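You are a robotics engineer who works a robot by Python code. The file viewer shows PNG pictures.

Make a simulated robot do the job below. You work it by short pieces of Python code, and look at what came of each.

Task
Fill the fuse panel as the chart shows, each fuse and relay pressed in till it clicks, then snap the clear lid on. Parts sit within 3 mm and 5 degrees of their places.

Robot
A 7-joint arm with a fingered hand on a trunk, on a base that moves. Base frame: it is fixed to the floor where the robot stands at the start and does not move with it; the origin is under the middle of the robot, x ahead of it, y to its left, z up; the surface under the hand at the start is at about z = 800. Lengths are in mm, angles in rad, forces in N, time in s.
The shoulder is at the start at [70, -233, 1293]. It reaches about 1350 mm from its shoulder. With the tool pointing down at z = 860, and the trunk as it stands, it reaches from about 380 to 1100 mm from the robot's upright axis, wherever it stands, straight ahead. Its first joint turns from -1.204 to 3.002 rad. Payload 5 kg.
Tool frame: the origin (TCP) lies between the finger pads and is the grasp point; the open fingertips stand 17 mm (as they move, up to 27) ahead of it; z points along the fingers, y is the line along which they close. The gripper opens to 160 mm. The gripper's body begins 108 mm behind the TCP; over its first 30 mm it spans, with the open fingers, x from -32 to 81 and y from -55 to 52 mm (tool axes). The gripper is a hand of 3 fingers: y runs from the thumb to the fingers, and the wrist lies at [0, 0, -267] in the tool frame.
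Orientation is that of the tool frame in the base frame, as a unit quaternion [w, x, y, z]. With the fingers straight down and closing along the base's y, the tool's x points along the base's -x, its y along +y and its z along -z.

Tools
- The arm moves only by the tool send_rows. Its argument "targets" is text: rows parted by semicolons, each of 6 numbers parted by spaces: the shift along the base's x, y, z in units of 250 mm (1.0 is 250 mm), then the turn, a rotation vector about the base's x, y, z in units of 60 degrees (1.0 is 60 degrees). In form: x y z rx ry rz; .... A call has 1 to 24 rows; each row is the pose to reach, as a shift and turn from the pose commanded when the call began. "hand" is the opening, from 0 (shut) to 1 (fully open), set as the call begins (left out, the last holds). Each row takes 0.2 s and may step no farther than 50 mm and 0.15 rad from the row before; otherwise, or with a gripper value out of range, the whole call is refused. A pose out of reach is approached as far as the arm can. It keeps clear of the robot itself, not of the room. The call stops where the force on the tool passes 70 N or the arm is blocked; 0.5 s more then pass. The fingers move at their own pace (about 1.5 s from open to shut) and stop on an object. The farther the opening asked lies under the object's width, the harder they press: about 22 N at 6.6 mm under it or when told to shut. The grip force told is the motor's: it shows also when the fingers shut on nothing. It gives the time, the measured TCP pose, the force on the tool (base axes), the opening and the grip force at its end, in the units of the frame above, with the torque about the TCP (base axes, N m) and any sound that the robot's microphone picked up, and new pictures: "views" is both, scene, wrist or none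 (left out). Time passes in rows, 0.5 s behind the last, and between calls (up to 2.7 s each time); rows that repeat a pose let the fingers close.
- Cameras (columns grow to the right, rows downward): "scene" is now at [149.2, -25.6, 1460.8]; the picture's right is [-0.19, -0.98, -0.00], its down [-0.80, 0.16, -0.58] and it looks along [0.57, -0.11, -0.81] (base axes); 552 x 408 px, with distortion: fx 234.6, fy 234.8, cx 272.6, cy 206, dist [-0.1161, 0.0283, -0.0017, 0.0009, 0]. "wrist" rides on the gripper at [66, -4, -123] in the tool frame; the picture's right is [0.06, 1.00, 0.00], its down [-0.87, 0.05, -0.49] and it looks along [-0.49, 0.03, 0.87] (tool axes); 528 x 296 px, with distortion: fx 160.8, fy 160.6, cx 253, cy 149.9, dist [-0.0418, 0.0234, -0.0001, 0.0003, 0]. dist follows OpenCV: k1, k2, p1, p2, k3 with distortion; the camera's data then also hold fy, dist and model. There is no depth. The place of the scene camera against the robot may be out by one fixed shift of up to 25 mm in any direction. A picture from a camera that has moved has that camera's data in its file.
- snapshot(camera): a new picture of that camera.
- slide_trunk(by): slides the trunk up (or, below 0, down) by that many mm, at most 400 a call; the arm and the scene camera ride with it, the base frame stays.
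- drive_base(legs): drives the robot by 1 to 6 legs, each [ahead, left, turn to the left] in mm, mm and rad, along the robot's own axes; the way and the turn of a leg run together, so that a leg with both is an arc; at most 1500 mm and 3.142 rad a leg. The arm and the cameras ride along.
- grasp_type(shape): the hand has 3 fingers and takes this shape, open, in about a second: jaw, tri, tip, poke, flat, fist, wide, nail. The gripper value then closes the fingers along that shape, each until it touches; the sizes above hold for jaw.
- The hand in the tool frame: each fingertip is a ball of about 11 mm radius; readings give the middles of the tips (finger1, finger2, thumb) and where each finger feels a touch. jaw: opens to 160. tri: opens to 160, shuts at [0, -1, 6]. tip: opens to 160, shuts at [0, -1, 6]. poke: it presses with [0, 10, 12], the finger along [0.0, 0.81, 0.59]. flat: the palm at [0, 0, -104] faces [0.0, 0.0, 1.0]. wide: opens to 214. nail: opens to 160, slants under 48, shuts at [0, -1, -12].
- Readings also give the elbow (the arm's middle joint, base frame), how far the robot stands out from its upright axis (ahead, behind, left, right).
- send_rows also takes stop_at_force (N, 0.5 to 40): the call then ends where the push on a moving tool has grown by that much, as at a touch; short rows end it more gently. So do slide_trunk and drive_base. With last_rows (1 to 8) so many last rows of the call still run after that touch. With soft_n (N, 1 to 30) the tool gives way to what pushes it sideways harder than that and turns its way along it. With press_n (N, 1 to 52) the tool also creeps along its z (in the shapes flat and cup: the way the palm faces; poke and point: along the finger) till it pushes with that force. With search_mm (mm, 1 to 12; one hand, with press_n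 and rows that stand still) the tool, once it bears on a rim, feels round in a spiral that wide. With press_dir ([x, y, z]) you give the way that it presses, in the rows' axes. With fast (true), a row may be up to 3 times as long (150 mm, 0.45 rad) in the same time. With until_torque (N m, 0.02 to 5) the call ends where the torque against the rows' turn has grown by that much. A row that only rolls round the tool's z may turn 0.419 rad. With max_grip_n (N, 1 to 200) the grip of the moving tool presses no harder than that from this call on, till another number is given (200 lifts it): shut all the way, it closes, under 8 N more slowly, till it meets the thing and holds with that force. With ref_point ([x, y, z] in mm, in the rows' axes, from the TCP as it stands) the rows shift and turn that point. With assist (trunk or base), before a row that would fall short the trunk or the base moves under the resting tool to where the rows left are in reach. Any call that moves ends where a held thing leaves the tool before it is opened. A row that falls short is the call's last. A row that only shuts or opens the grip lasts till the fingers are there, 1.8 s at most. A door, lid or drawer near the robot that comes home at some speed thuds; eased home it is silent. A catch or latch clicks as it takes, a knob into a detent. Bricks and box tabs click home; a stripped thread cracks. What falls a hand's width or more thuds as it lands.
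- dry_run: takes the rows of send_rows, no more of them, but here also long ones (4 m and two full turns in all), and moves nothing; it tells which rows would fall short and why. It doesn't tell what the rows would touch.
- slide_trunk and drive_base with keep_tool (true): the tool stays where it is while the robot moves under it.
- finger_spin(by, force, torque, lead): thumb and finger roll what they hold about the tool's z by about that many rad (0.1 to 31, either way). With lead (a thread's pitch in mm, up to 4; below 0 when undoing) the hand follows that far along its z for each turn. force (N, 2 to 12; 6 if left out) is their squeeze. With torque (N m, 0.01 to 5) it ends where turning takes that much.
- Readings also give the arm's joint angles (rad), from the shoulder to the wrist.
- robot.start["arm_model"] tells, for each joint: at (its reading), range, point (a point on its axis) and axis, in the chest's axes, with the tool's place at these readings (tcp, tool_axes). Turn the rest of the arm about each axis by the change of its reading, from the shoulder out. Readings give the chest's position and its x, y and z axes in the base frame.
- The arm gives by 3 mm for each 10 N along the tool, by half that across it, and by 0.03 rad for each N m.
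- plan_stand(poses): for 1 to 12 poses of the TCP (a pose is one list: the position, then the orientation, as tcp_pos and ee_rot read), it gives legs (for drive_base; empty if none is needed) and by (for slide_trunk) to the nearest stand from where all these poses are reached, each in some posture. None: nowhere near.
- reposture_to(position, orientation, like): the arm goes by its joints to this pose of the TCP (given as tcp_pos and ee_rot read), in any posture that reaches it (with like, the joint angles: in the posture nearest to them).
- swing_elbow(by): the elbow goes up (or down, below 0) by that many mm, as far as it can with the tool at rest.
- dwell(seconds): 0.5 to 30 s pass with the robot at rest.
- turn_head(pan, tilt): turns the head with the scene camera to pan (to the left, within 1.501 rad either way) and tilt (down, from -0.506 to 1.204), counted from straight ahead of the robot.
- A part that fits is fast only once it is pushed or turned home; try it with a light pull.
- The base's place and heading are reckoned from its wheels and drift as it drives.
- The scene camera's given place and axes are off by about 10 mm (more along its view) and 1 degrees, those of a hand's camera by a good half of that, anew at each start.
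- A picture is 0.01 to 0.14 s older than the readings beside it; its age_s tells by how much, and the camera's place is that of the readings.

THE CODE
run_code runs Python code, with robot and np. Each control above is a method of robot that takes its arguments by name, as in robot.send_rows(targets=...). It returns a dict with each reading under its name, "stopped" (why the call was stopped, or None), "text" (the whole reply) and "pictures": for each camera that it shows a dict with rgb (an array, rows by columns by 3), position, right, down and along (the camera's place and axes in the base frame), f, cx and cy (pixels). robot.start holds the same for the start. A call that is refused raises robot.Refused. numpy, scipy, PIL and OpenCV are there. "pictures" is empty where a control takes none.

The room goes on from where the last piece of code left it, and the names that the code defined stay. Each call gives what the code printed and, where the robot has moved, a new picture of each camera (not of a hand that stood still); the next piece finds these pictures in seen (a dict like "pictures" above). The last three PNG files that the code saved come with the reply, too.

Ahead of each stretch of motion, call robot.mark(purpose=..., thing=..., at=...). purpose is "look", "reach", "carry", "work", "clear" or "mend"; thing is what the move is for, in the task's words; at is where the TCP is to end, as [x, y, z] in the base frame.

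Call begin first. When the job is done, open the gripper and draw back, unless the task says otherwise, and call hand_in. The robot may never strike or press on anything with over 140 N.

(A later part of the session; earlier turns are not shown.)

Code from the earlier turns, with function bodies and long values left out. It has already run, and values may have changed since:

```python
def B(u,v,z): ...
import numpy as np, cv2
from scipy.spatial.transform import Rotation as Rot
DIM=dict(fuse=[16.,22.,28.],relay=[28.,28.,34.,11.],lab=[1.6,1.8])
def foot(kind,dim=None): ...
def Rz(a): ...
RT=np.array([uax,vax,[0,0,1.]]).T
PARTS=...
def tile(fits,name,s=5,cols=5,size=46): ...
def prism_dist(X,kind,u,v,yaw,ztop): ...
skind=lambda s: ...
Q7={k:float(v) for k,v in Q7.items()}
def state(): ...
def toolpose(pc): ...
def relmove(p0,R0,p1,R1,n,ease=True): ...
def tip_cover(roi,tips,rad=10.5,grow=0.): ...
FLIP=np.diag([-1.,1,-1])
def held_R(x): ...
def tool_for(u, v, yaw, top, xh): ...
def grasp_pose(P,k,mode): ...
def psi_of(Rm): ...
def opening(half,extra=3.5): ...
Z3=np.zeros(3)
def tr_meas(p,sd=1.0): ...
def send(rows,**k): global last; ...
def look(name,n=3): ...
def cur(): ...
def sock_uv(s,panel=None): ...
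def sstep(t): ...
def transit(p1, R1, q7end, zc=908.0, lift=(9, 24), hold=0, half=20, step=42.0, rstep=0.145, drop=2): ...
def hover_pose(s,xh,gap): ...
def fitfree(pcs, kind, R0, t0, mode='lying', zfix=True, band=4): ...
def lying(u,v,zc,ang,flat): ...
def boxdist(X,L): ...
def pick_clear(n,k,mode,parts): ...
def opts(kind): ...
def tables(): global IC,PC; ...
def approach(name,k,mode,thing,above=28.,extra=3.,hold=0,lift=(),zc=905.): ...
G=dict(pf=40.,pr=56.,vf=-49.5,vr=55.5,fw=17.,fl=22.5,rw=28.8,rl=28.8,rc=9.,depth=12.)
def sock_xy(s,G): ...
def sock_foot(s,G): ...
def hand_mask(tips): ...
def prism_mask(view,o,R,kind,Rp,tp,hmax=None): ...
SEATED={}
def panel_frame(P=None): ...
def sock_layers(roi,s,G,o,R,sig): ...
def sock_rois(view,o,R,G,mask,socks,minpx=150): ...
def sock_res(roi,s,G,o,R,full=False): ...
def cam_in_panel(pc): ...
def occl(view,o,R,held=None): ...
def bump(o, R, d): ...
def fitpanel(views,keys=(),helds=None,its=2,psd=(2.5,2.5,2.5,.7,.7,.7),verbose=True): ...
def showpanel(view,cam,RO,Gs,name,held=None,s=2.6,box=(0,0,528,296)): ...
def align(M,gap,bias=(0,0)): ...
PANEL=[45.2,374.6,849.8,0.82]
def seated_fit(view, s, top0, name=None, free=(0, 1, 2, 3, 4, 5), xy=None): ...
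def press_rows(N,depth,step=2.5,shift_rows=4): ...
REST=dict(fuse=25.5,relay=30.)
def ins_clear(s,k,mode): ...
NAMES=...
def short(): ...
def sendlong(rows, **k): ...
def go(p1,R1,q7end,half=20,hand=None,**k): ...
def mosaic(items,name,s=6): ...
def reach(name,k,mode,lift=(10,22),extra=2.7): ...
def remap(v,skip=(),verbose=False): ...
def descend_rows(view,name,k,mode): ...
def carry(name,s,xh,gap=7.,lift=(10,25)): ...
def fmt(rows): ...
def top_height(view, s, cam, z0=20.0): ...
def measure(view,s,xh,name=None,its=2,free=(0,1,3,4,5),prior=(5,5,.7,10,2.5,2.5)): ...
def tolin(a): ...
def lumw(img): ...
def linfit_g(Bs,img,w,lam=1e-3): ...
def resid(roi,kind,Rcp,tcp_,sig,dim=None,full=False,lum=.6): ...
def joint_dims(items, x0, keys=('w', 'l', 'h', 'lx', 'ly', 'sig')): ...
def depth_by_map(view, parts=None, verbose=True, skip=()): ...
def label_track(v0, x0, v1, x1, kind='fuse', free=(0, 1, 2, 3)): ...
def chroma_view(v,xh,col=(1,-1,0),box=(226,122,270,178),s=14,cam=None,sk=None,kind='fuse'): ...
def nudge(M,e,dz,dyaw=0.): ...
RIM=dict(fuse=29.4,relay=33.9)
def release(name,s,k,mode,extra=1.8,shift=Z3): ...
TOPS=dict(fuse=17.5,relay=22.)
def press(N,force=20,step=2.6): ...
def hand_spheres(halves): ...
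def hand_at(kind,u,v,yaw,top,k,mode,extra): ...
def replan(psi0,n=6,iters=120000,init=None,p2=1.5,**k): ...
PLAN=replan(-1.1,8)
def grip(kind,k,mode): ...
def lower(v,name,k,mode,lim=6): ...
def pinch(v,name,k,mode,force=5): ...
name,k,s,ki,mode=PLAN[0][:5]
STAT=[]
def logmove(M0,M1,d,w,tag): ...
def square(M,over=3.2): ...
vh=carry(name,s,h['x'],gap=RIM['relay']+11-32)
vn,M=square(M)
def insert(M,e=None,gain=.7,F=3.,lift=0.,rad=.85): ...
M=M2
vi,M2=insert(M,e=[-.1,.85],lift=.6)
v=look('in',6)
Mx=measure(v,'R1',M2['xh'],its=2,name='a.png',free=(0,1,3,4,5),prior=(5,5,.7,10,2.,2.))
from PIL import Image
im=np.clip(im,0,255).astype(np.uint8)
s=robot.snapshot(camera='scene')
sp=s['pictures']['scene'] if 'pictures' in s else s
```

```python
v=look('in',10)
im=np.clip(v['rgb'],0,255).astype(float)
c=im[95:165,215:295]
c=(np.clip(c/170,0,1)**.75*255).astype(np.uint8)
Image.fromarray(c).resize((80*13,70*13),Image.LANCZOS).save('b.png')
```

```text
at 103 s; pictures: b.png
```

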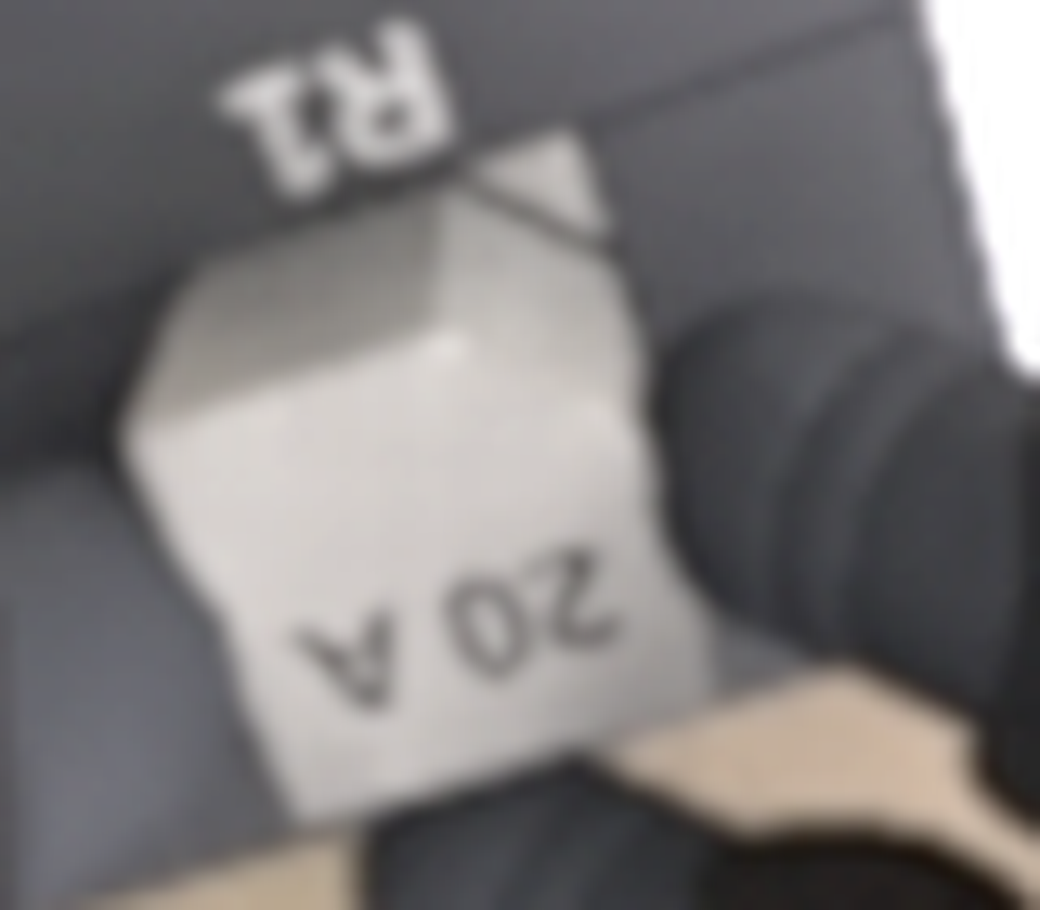

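```python
M=Mx
robot.mark(purpose='carry',thing='white relay',at=B(*sock_uv('R1'),880).tolist())
rows=[(M['Rpan']@np.array(d),Z3) for d in [(-.6,.3,-.5),(-.8,.4,-1.8),(-.8,.4,-3.2),(-.8,.4,-4.4)]]
r=send(rows,stop_at_force=3);short()
v=look('in',4);M2=measure(v,'R1',M['xh'],its=1,name='a.png',free=(0,1,3,4,5),prior=(5,5,.7,10,1.,1.))
```

```text
t 104.7 stop stopped in row 4: the force on the tool changed by uvz [-63.53 437.1  881.2 ] psi -22.9 F [ 1.2 -0.2  0.9] w 13.9 gf 5.6 q7 1.876 elbow u 354 heard None touch [[12.1, 14.3, 7.4], None, [4.2, -12.6, 5.6]]
held [  9.31  -1.06   0.3  -66.69   1.7   -0.01] rms 6.2 | foot [ 0.1  -0.72 -0.92] top [ 0.4   0.29 31.06] turn [-1.79  0.53 -0.25] | sockets 11 panel [ 46.71 372.53 850.24] [-0.09 -0.05  0.88]
at 105 s; pictures: scene, wrist, a.png
```

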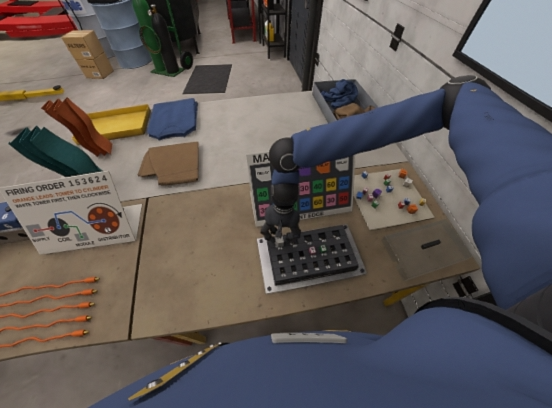

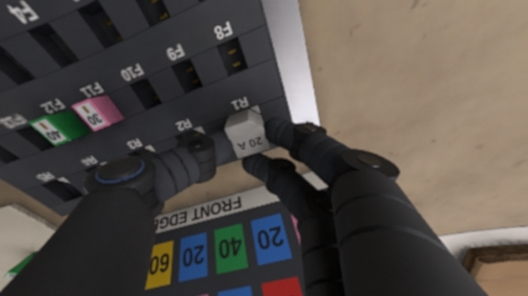

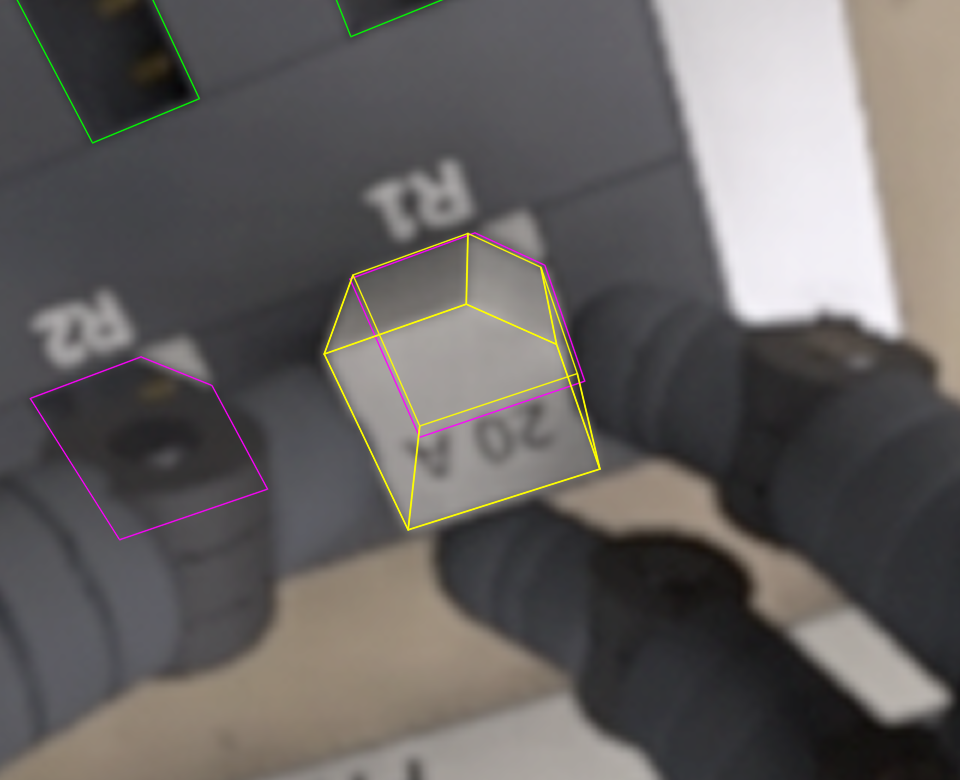

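```python
v=look('in',8)
def crop(vv,box=(215,95,295,165),k=7,g=170):
    im=np.clip(vv['rgb'],0,255).astype(float);c=im[box[1]:box[3],box[0]:box[2]]
    return np.array(Image.fromarray((np.clip(c/g,0,1)**.75*255).astype(np.uint8)).resize(((box[2]-box[0])*k,(box[3]-box[1])*k),Image.LANCZOS))
ims=[crop(x) for x in (vh,vn,vi,v)]
for a in ims:
    a[::35,::3]=(255,0,0);a[::3,::35]=(255,0,0)
Image.fromarray(np.vstack([np.hstack(ims[:2]),np.hstack(ims[2:])])).save('b.png')
```

```text
at 105 s; pictures: b.png
```

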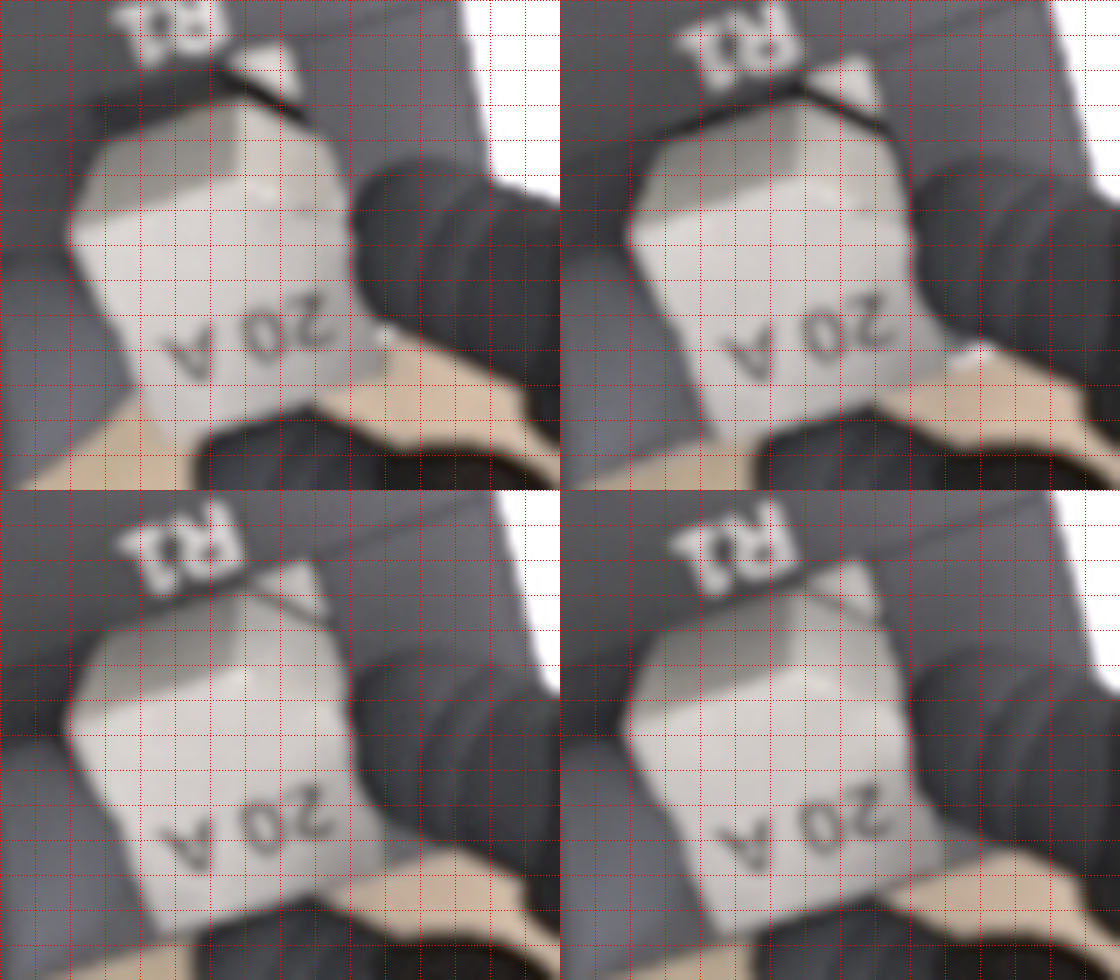

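```python
M=M2
vf,N=release(name,s if isinstance(s,str) else 'R1',k,mode)
s='R1'
Image.fromarray(crop(vf,(190,80,330,200),7)).save('c.png')
```

```text
t 106.8 stop  uvz [-63.2  436.51 900.75] psi -22.9 F [-0.3 -1.  -0.2] w 26.6 gf 0.0 q7 1.901 elbow u 356 heard None touch None
R1 top at [ 0.64  0.88 29.96] sd [0.1  0.09 0.  ] turn [-2.03  1.44 -0.04] rms 5.6 tool [ 3.33  9.46 50.8 ]
at 107 s; pictures: scene, wrist, b.png, c.png
```

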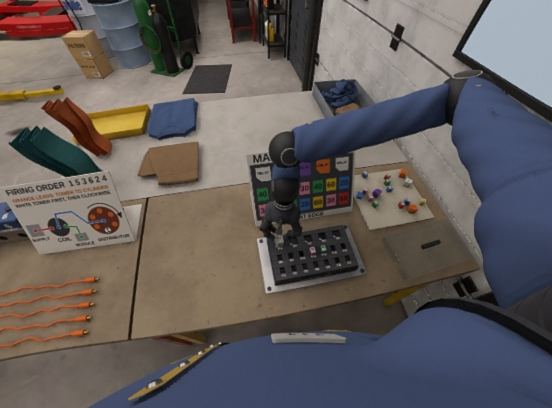

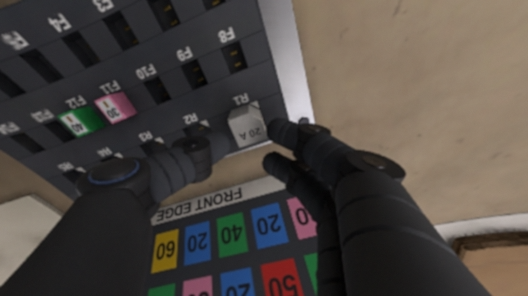

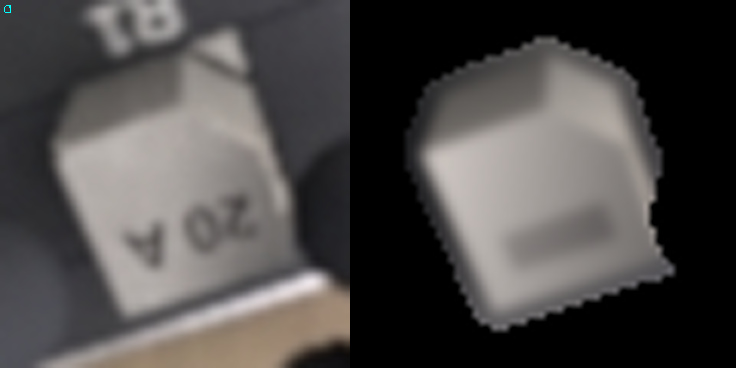

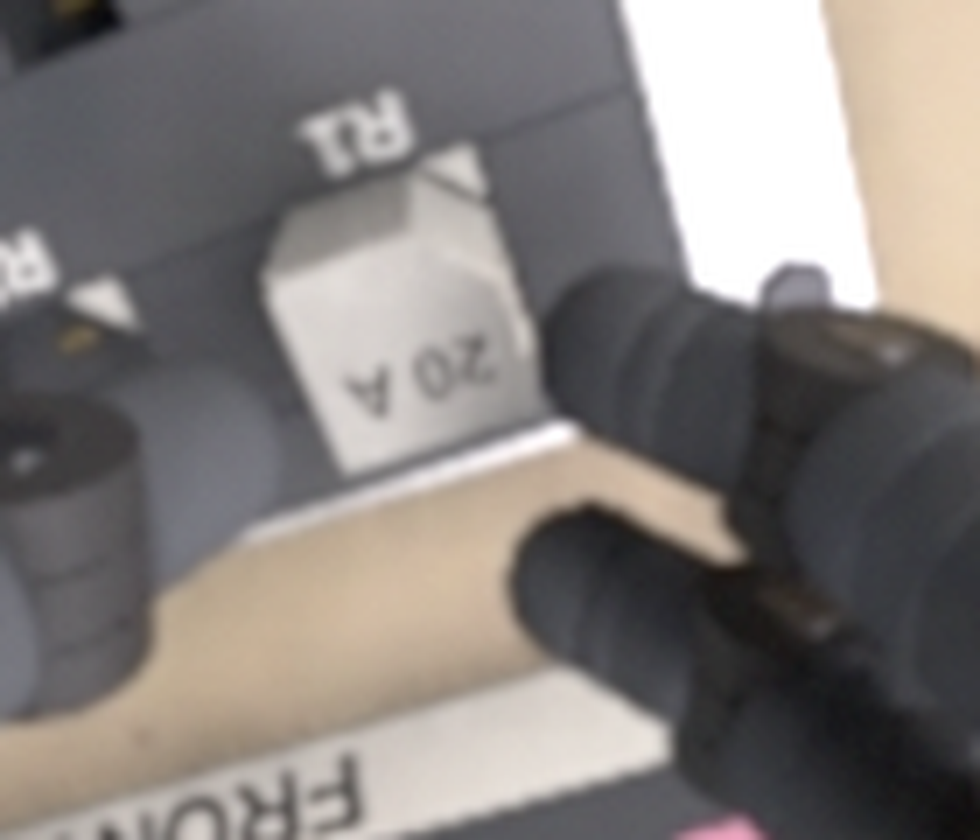

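```python
for z0 in (29,30,31,32,34):
    _=seated_fit(vf,'R1',z0,None,free=(0,1,3,4,5))
_=seated_fit(vf,'R1',31,None)
```

```text
R1 top at [ 0.87  1.19 28.95] sd [0.1  0.09 0.  ] turn [-2.33  2.12 -0.11] rms 5.6 tool [ 3.33  9.46 50.8 ]
R1 top at [ 0.64  0.88 29.96] sd [0.1  0.09 0.  ] turn [-2.03  1.44 -0.04] rms 5.6 tool [ 3.33  9.46 50.8 ]
R1 top at [ 0.43  0.57 30.97] sd [0.1  0.09 0.  ] turn [-1.82  0.91  0.01] rms 5.7 tool [ 3.33  9.46 50.8 ]
R1 top at [ 0.2   0.26 31.99] sd [0.1  0.08 0.  ] turn [-1.41  0.23  0.1 ] rms 5.7 tool [ 3.33  9.46 50.8 ]
R1 top at [-0.29 -0.4  34.02] sd [0.09 0.07 0.  ] turn [-1.   -1.51  0.39] rms 6.4 tool [ 3.33  9.46 50.8 ]
R1 top at [ 0.14  0.11 32.39] sd [0.31 0.12 0.74] turn [-1.83  0.38 -0.05] rms 5.9 tool [ 3.33  9.46 50.8 ]
at 107 s; pictures: none, as the robot has not moved
```

```python
N=seated_fit(vf,'R1',31,None,free=(0,1,3,4,5))
vp=press(N)
Image.fromarray(crop(vp,(170,70,330,200),6)).save('c.png')
```

```text
R1 top at [ 0.43  0.57 30.97] sd [0.1  0.09 0.  ] turn [-1.82  0.91  0.01] rms 5.7 tool [ 3.33  9.46 50.8 ]
t 109.8 stop stopped in row 12: the force on the tool changed b uvz [-73.54 431.88 890.5 ] psi -22.8 F [ 1.1 -0.3  2.6] w 0.1 gf 5.4 q7 1.929 elbow u 335 heard snap touch [None, None, [-3.1, -4.2, 12.0]]
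  tool over panel 40.0 heard snap tips [[15.0, 5.6, 6.4], [-15.4, 7.1, 5.9], [0.6, -7.3, 3.5]]
at 110 s; pictures: scene, wrist, c.png
```

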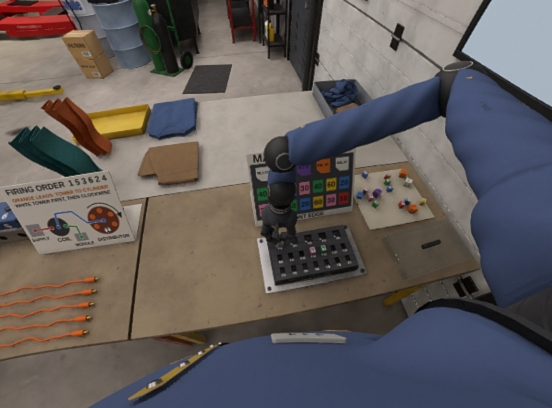

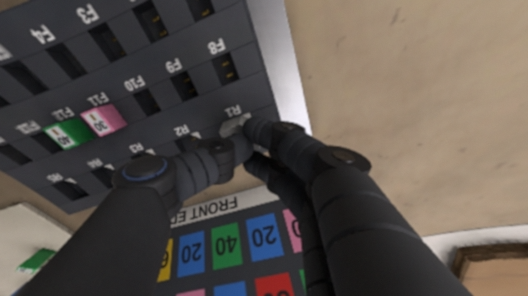

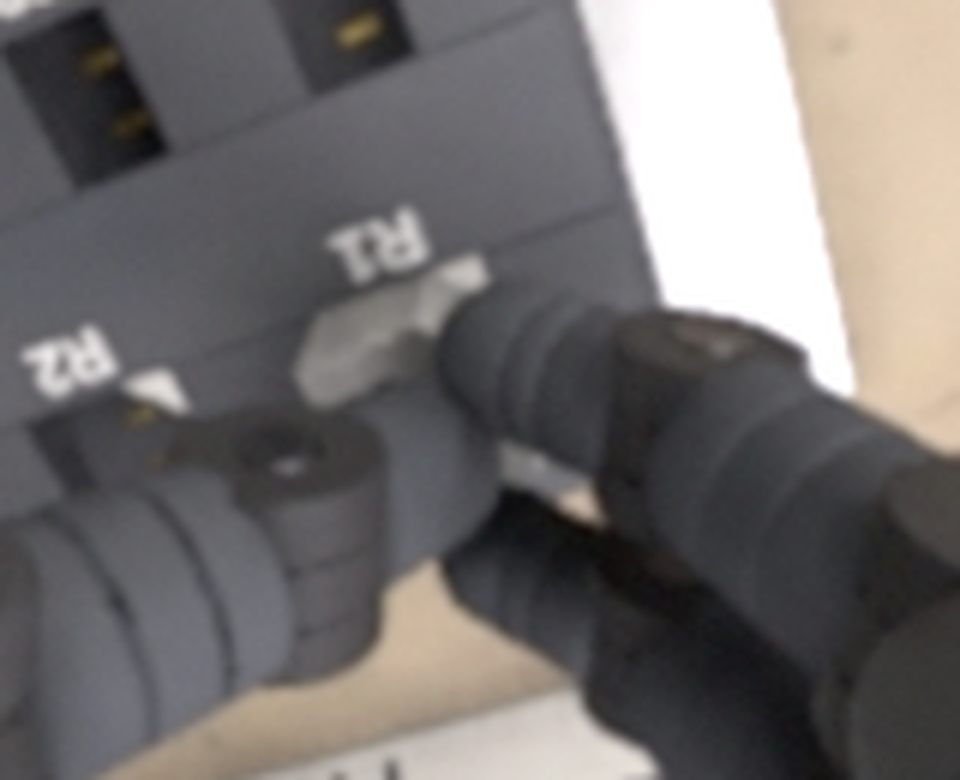

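```python
REST['relay']=31.0;TOPS['relay']=23.0;SEATED['R1']=23.0
print(PLAN[1]);name,k,s,ki,mode=PLAN[1][:5]
va=reach(name,k,mode)
rows,F=descend_rows(va,name,k,mode);tile({'a':F},'b.png',8,1)
```

```text
('V', 2, 'R3', 2, 'P1', -81, 71, 9, 9)
transit rows 20 turn -58 chart clearance 40 bulge 1.0
t 114.2 stop  uvz [422.45 611.65 868.34] psi -80.2 F [-0.6  0.5  0.1] w 28.8 gf 0.0 q7 1.841 elbow u 554 heard None touch None
V seen at [ 414.19  606.73 -149.38] rms 3.0 move [  0.32  -2.21 -26.38] turn [0.05 0.05 1.58]
at 114 s; pictures: scene, wrist, b.png
```

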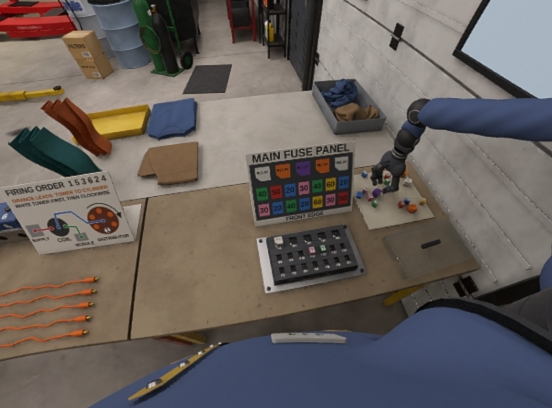

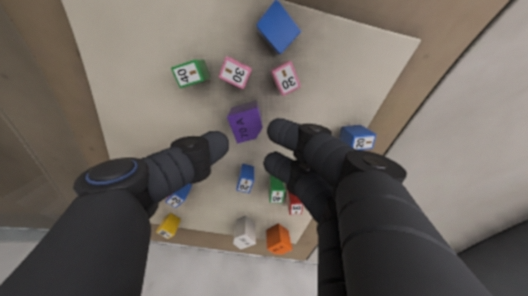

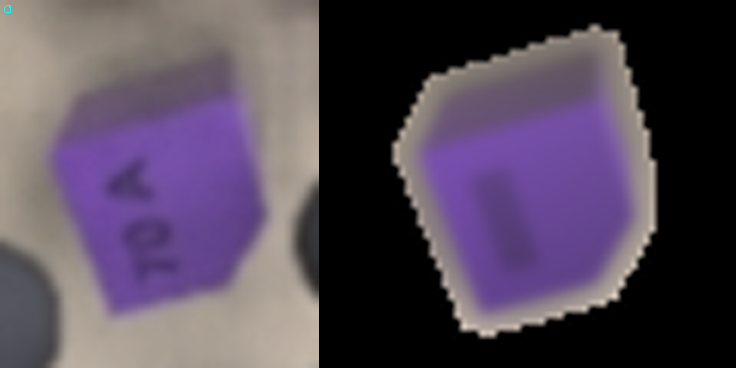

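```python
remap(va)
vb=lower(va,name,k,mode)
vc,h=pinch(vb,name,k,mode)
tile({'a':h},'b.png',8,1)
```

```text
map shift [ 0.43 -2.17] {'g2': [-0.5, -1.0, -1.8], 'p1': [-0.4, -0.5, -0.5], 'p2': [-0.6, 0.2, -0.0], 'V': [0.0, -0.6, 1.8], 'b3': [0.2, 0.0, 1.1], 'W2': [2.2, 0.2, 3.8], 'O2': [2.5, 0.4, -0.6]}
  by the map: ['g2', 'p1', 'p2', 'V', 'b3', 'g3', 'W2', 'O2', 'y2'] camera off [ 1.08 -0.78 -1.44] sd z 0.49 worst px 0.4 tool over fuse tops 30.24
V seen at [ 413.62  606.69 -149.45] rms 2.9 move [ -0.25  -2.25 -24.94] turn [0.05 0.05 1.51]
t 115.8 stop  uvz [422.07 609.35 842.84] psi -79.4 F [ 0.8 -0.1  0.3] w 28.8 gf 0.1 q7 1.813 elbow u 548 heard None touch None
  by the map: ['p2', 'V', 'b3', 'g3', 'r2', 'W2', 'O2'] camera off [ 1.61 -0.35  0.01] sd z 0.51 worst px 0.47 tool over fuse tops 5.67
before the pinch off by [ 1.17 -0.66 -0.37 -0.02] rms 3.6
t 117.1 stop  uvz [421.75 609.07 843.11] psi -79.4 F [0.1 1.2 0.7] w 15.9 gf 5.9 q7 1.813 elbow u 548 heard None touch [[11.9, 13.0, 6.9], None, [3.9, -13.7, 5.0]]
held [  10.16   -1.77    0.43 -159.87   -0.23   -0.77] rms 2.9 tips [[15.2, 21.8, 6.4], [-15.0, 9.1, 5.6], [0.4, -24.6, 4.9]]
at 117 s; pictures: scene, wrist, b.png
```

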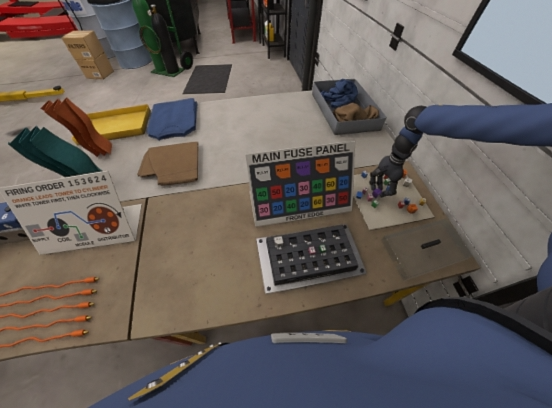

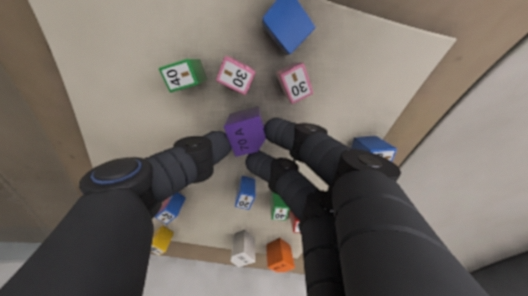

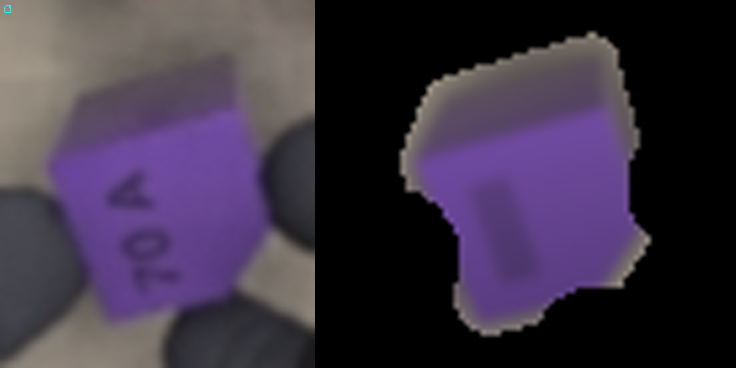

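```python
kd=skind(s)
vh=carry(name,s,h['x'],gap=RIM[kd]+11-foot(kd)[1])
M=measure(vh,s,h['x'],name='a.png',prior=(5,5,.7,10,2,1.5))
print('R1 top',top_height(vh,'R1',M['cam'],22.), [ (q,top_height(vh,q,M['cam'],18.)) for q in ('F11','F12')])
```

```text
transit rows 25 turn 150 chart clearance 40 bulge 0.75
transit rows 22 turn 150 chart clearance 41 bulge 0.75
t 121.9 stop  uvz [ 34.48 433.07 895.49] psi 70.9 F [-0.2 -0.2 -0.8] w 16.1 gf 5.0 q7 0.166 elbow u 414 heard None touch [[11.7, 14.0, 6.3], None, [4.2, -12.6, 4.5]]
held [   9.68   -0.72    0.43 -158.54    2.48   -2.28] rms 3.3 | foot [-1.64  1.4  13.14] top [-1.36 -0.28 45.09] turn [3.   0.45 1.57] | sockets 7 panel [ 46.27 374.05 850.42] [-0.1   0.08  0.87]
R1 top 22.048194980868253 [('F11', 16.9763712655241), ('F12', 17.25158598183661)]
at 122 s; pictures: scene, wrist, a.png
```

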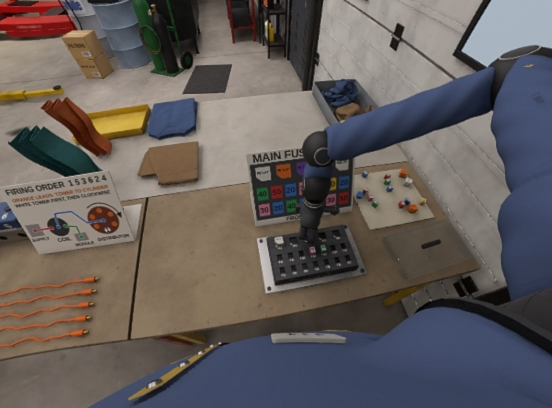

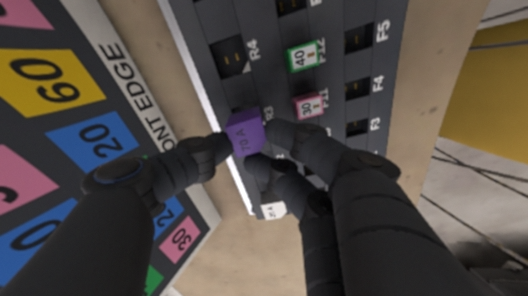

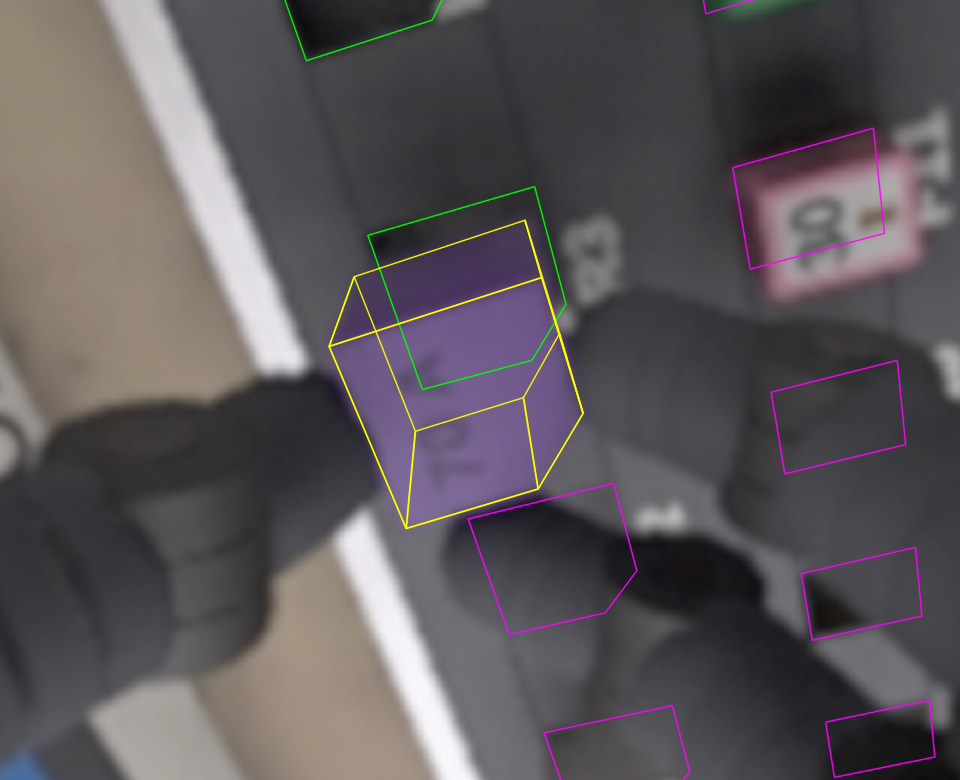

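```python
REST['relay']=30.3;TOPS['relay']=22.;SEATED['R1']=22.
vn,M=square(M)
```

```text
t 123.0 stop  uvz [ 35.93 433.38 887.28] psi 69.7 F [-0.3 -0.5  1.1] w 16.1 gf 5.2 q7 0.164 elbow u 410 heard None touch [[12.2, 14.3, 6.1], None, [3.7, -13.2, 5.0]]
held [   9.69   -0.79    0.43 -158.78    2.2    -2.2 ] rms 2.7 | foot [-0.47  0.45  4.84] top [-0.43  0.56 36.84] turn [-0.19  0.06  0.06] | sockets 6 panel [ 46.5  373.9  850.41] [-0.08  0.15  0.88]
   square asked [ 1.44  0.54 -8.41] [-3.   -0.45 -1.57] miss [-0.48  0.44 -0.04] [0.1  0.03 0.29]
at 123 s; pictures: scene, wrist, a.png
```

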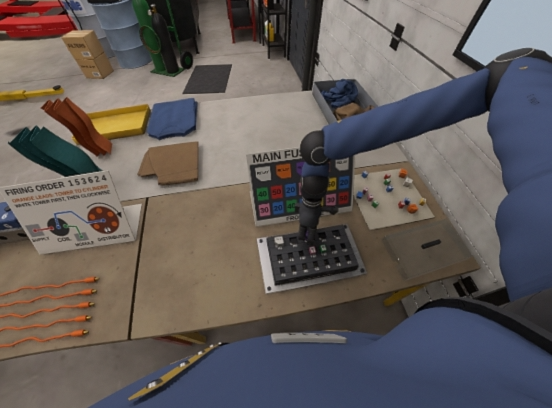

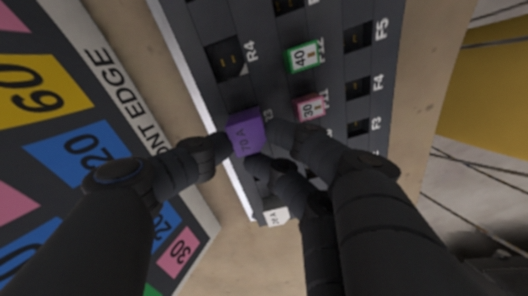

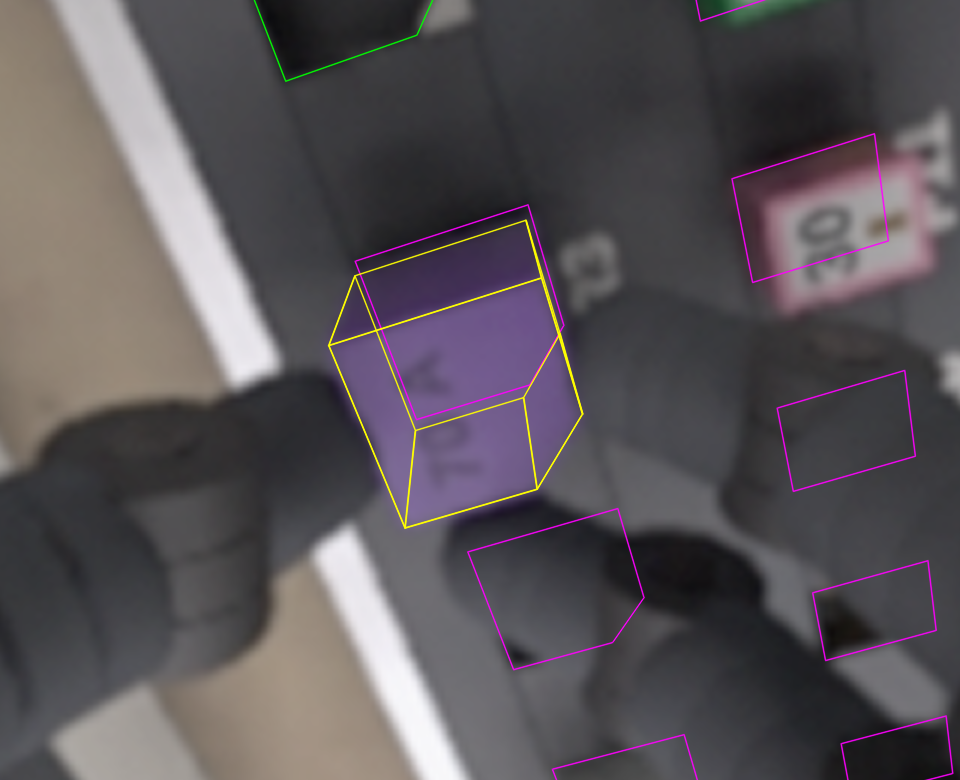

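```python
vi,M2=insert(M)
```

```text
t 125.1 stop stopped in row 8: the force on the tool changed by uvz [ 35.36 432.32 884.4 ] psi 69.7 F [0.4 0.2 1.4] w 16.4 gf 5.1 q7 0.162 elbow u 410 heard None touch [[12.0, 15.0, 6.2], None, [3.7, -13.1, 4.0]]
held [   9.47   -1.27    0.43 -158.86    1.04   -2.58] rms 2.8 | foot [-0.7  -0.58  1.42] top [-0.28  0.08 33.41] turn [-1.18  0.75 -0.  ] | sockets 7 panel [ 45.9  374.   850.11] [-0.03  0.2   0.83]
   insert asked [ 0.31 -0.34 -3.42] [0. 0. 0.] miss [-0.13 -0.67 -0.  ] [-0.04 -0.08  0.06]
at 125 s; pictures: scene, wrist, a.png
```

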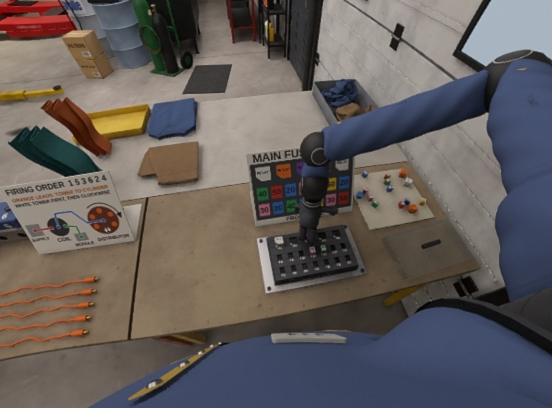

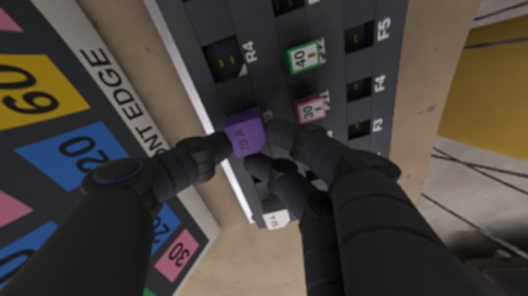

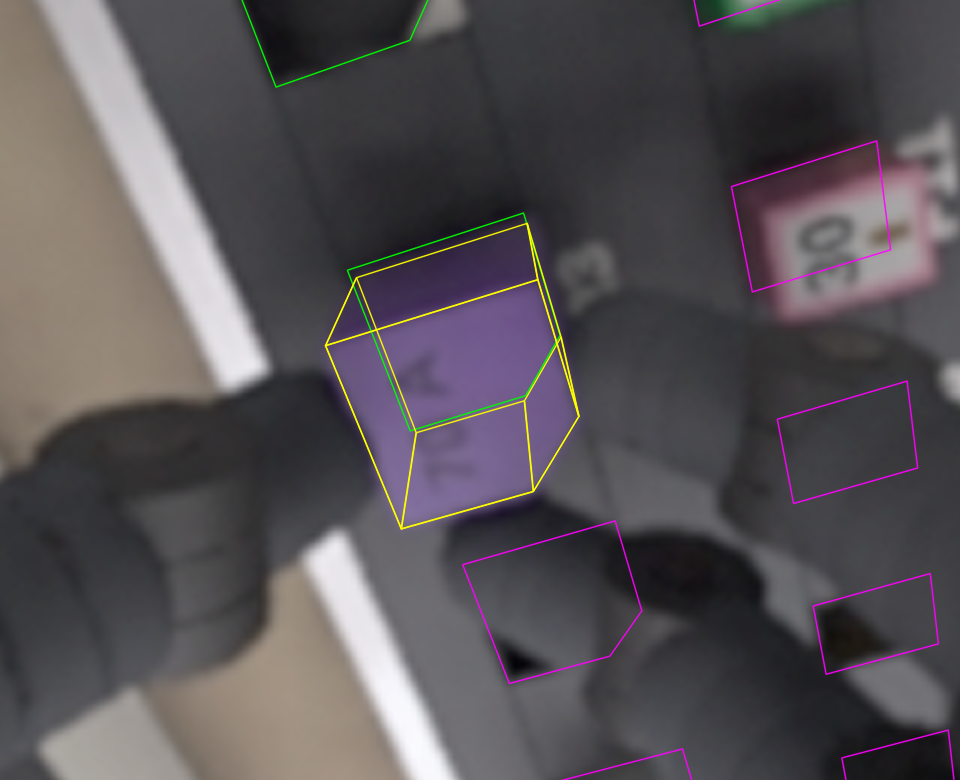

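```python
print(foot('relay'),foot('fuse'),FLIP)
for q in PLAN: print(q)
for t in STAT: print(t[0],t[1].round(2),np.degrees(t[2]).round(1),t[3].round(2),np.degrees(t[4]).round(2))
```

```text
(array([[ -5. , -13.6],
       [ 13.6, -13.6],
       [ 13.6,  13.6],
       [-13.6,  13.6],
       [-13.6,  -5. ]]), 32.0) (array([[ -7.7, -10.5],
       [  7.7, -10.5],
       [  7.7,  10.5],
       [ -7.7,  10.5]]), 27.5) [[-1.  0.  0.]
 [ 0.  1.  0.]
 [ 0.  0. -1.]]
('W1', 1, 'R1', 1, 'P1', -99, -19, 9, 9)
('V', 2, 'R3', 2, 'P1', -81, 71, 9, 9)
('p2', 3, 'F1', 3, 'P2', 157, 206, 9, 9)
('b3', 0, 'F2', 0, 'P1', 154, 248, 9, 9)
('g3', 0, 'F3', 0, 'P1', 167, 248, 9, 9)
('b4', 2, 'F4', 2, 'P2', 170, 112, 9, 9)
('O1', 2, 'R2', 2, 'P1', 68, 71, 9, 9)
('W2', 1, 'R5', 1, 'P1', 25, -19, 9, 9)
('b2', 2, 'F10', 2, 'P1', -94, 68, 9, 9)
('r2', 0, 'F9', 0, 'P2', 39, -68, 9, 9)
('y2', 2, 'F5', 2, 'P2', -103, 112, 9, 9)
('O2', 1, 'R4', 1, 'P1', 130, -19, 9, 9)
('p1', 1, 'F6', 1, 'P1', -37, -26, 5.9, -0.3)
('g2', 2, 'F8', 2, 'P1', -82, 68, 9, 9)
('r1', 2, 'F7', 2, 'P2', 99, 112, 9, 9)
square [  3.14  -1.76 -10.24] [-0.8 -0.6 -4.3] [ 0.09  0.7  -0.61] [ 0.11 -0.23 -0.12]
insert [-0.2  -0.78 -2.75] [0. 0. 0.] [-0.14 -1.08 -0.  ] [ 0.09 -0.04  0.04]
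insert [-0.1   0.84 -1.69] [0. 0. 0.] [ 0.58  0.01 -0.  ] [-0.11  0.05 -0.  ]
square [ 1.44  0.54 -8.41] [-3.  -0.4 -1.6] [-0.48  0.44 -0.04] [0.1  0.03 0.29]
insert [ 0.31 -0.34 -3.42] [0. 0. 0.] [-0.13 -0.67 -0.  ] [-0.04 -0.08  0.06]
at 125 s; pictures: none, as the robot has not moved
```

```python
TILT={'fuse':(6.,4.5),'relay':(4.2,4.2)}
def corner_pose(s,xh,cn,t,z,a=1.):
    # tool pose in the panel's frame: the part's corner cn is t toward its walls and z over the rim, tipped by the share a
    kd=skind(s);hw,hl=DIM[kd][0]/2,DIM[kd][1]/2;tu,tv=np.radians(TILT[kd]);sx,sy=cn
    Rp=Rot.from_rotvec([-sy*tv*a,sx*tu*a,0]).as_matrix()
    top=np.r_[sock_xy(s,G)+[sx*(hw+t),sy*(hl+t)],z]-Rp@np.array([sx*hw,sy*hl,-RIM[kd]]);Rt=Rp@held_R(xh).T
    return top-Rt@xh[:3],Rt
CPATH=[(-1.,.3,1),(-1.,-1.,1),(-.9,-1.45,1),(.2,-1.65,1),(1.3,-1.85,1),(1.3,-2.8,.8),(1.,-3.6,.45),(.3,-4.1,.12),(0,-4.4,0)]
def best_corner(s,xh,k,mode,verbose=True):
    kd=skind(s);half=grip(kd,k,mode)[1];S=hand_spheres([half,7.,half] if mode=='P1' else [7.,half,half]);out={}
    for cn in ((1,1),(1,-1),(-1,1),(-1,-1)):
        if kd=='relay' and cn==(-1,-1): continue
        d=[]
        for c in CPATH[:8]:
            p,R=corner_pose(s,xh,cn,*c);X=p+S[:,:3]@R.T
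            d.append(min([(prism_dist(X,skind(q),*sock_xy(q,G),0,TOPS[skind(q)])-S[:,3]).min() for q in SEATED if q!=s]+[(X[:,2]-S[:,3]).min()]))
        out[cn]=round(float(min(d)),1)
    cam=(corner_pose(s,xh,(1,1),0,0,0)[1]@[1,0,0])[:2]
    cn=max(out,key=lambda c:min(out[c],3.)+.3*(np.dot(c,cam)))
    if verbose: print('corner clearances',out,'->',cn)
    return cn
def to_pose(M,p,R): return M['Rpan']@(p-M['ptool']),M['Rpan']@Rot.from_matrix(R@M['Rtool'].T).as_rotvec()
def corner_at(M,cn):
    kd=skind(M['s']);hw,hl=DIM[kd][0]/2,DIM[kd][1]/2;c=M['top']+M['Rp']@np.array([cn[0]*hw,cn[1]*hl,-RIM[kd]])
    return np.array([c[0]*cn[0]-hw,c[1]*cn[1]-hl,c[2]])
def square2(M,cn,prof=((.75,.1),(1,.3),(1,.7),(1,1)),z=2.2):
    d,w=to_pose(M,*corner_pose(M['s'],M['xh'],cn,-1.,z))
    r=send([(np.r_[d[:2]*a,d[2]*b],w*a) for a,b in prof],stop_at_force=5);short()
    v=look('near',4);M1=measure(v,M['s'],M['xh'],its=1,name='a.png',prior=(5,5,.7,10,1.5,1.));logmove(M,M1,d,w,'square');print('  corner at',corner_at(M1,cn));return v,M1
def insert2(M,cn,F=6.,path=None):
    rows=[to_pose(M,*corner_pose(M['s'],M['xh'],cn,*c)) for c in (path or CPATH)]
    r=send(rows,stop_at_force=F);short()
    v=look('in',3);M1=measure(v,M['s'],M['xh'],its=1,name='a.png',free=(0,1,3,4,5),prior=(5,5,.7,10,1.,1.));logmove(M,M1,*rows[-1],'insert');return v,M1
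def carry2(name,s,xh,cn,z=10.,lift=(10,25)):
    p,R=corner_pose(s,xh,cn,-1.,z);Rpan=RT@Rz(np.radians(PANEL[3]));P0=B(*PANEL[:3]);p1=P0+Rpan@p
    robot.mark(purpose='carry',thing=NAMES[name[0]],at=(P0+Rpan@corner_pose(s,xh,cn,0,-4,0)[0]).tolist())
    go(p1,Rpan@R,Q7[s],zc=912 if skind(s)=='fuse' else 916,lift=lift)
    PARTS.pop(name,None)
    return look('hover',4)
cn=best_corner(s,M2['xh'],k,mode)
print(corner_at(M2,cn), to_pose(M2,*corner_pose(s,M2['xh'],cn,-1.,2.2)))
robot.mark(purpose='mend',thing='purple relay',at=B(*sock_uv('R3'),881).tolist())
vn,M=square2(M2,cn,prof=((.15,.5),(.6,.85),(1,1)))
```

```text
corner clearances {(1, 1): 9.6, (1, -1): 7.3, (-1, 1): 9.2} -> (1, -1)
[-0.72  0.61 -0.17] (array([-0.34, -2.47,  5.06]), array([ 0.1 , -0.04, -0.  ]))
t 126.8 stop  uvz [ 37.25 430.23 889.04] psi 69.3 F [ 0.3  1.1 -0.2] w 16.3 gf 4.7 q7 0.129 elbow u 439 heard None touch [[11.9, 13.1, 6.2], None, [4.3, -12.8, 4.2]]
held [   9.61   -1.05    0.43 -159.09    1.22   -2.51] rms 2.9 | foot [-0.4  -0.26  5.56] top [ 1.96 -2.74 37.38] turn [ 4.43  4.27 -0.69] | sockets 7 panel [ 45.87 374.39 850.82] [-0.05  0.02  0.81]
   square asked [ 1.85 -1.66  5.07] [ 5.38  3.45 -0.07] miss [ 0.4  -0.88 -0.28] [ 0.1   0.19 -0.47]
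  corner at [-0.77  0.21  1.81]
at 127 s; pictures: scene, wrist, a.png
```

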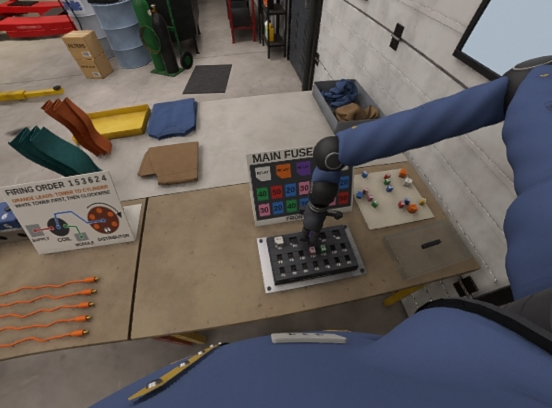

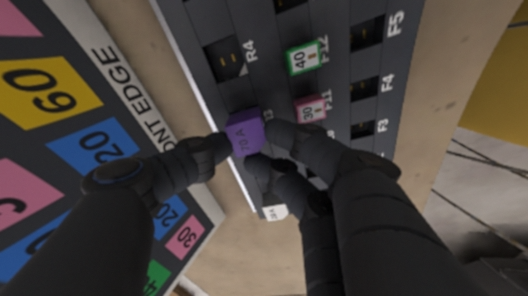

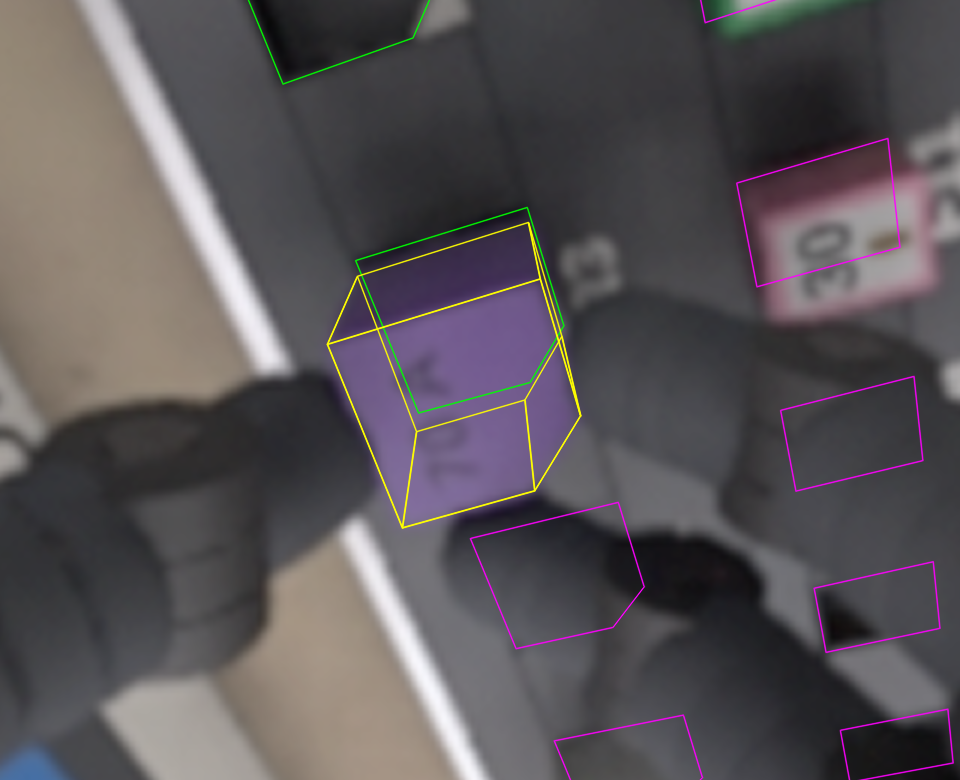

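```python
robot.mark(purpose='carry',thing='purple relay',at=B(*sock_uv('R3'),881).tolist())
vi,M2=insert2(M,cn)
```

```text
t 129.0 stop  uvz [ 35.61 432.5  880.31] psi 69.9 F [0.4 1.5 2.7] w 15.2 gf 4.6 q7 0.169 elbow u 405 heard None touch [[11.6, 11.9, 6.1], None, [4.0, -13.7, 5.1]]
held [   9.65   -2.41    0.43 -158.95    1.23   -4.06] rms 2.5 | foot [-0.46  1.33 -2.01] top [ 0.37  1.02 29.98] turn [0.56 1.47 0.3 ] | sockets 6 panel [ 46.03 374.18 850.38] [-0.01  0.06  0.81]
   insert asked [-2.03  2.67 -8.97] [-4.43 -4.27  0.69] miss [-0.16 -0.27  0.71] [0.   0.02 0.18]
at 129 s; pictures: scene, wrist, a.png
```

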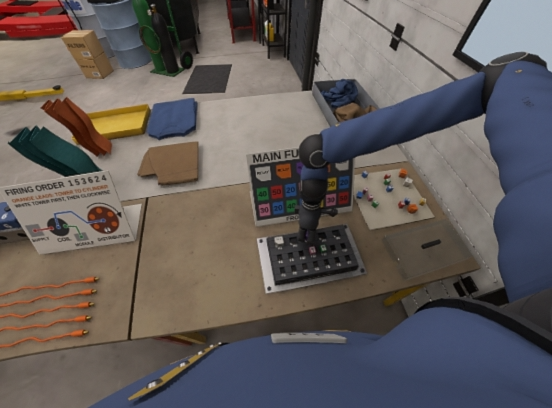

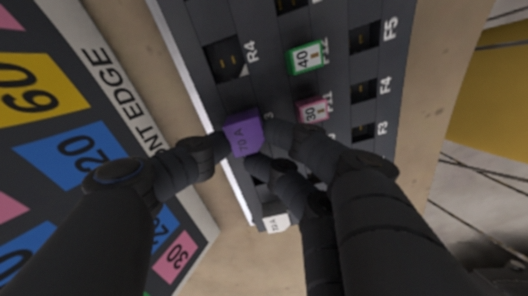

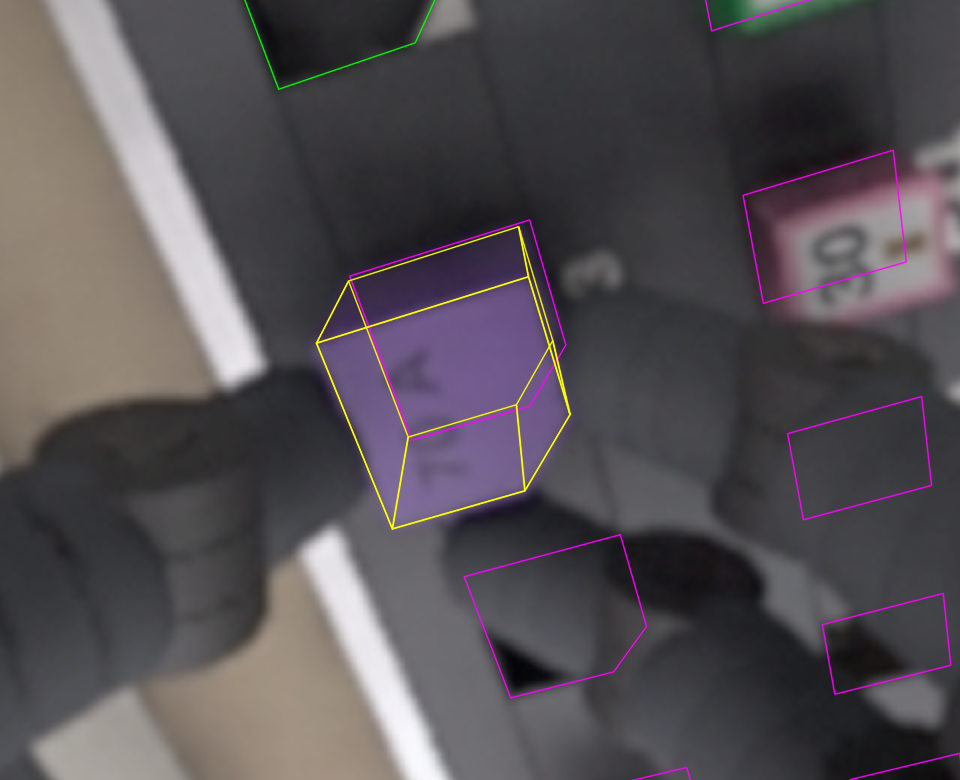

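```python
M=M2
vf,N=release(name,s,k,mode)
Image.fromarray(crop(vf,(190,80,330,200),7)).save('c.png')
```

```text
t 131.2 stop  uvz [ 35.65 432.3  900.97] psi 69.9 F [-0.7 -1.2 -0.3] w 28.1 gf 0.1 q7 0.188 elbow u 410 heard None touch None
R3 top at [ 0.02  0.69 30.28] sd [0.13 0.11 0.  ] turn [1.52 1.23 0.01] rms 2.9 tool [-9.63  2.08 49.35]
at 131 s; pictures: scene, wrist, b.png, c.png
```

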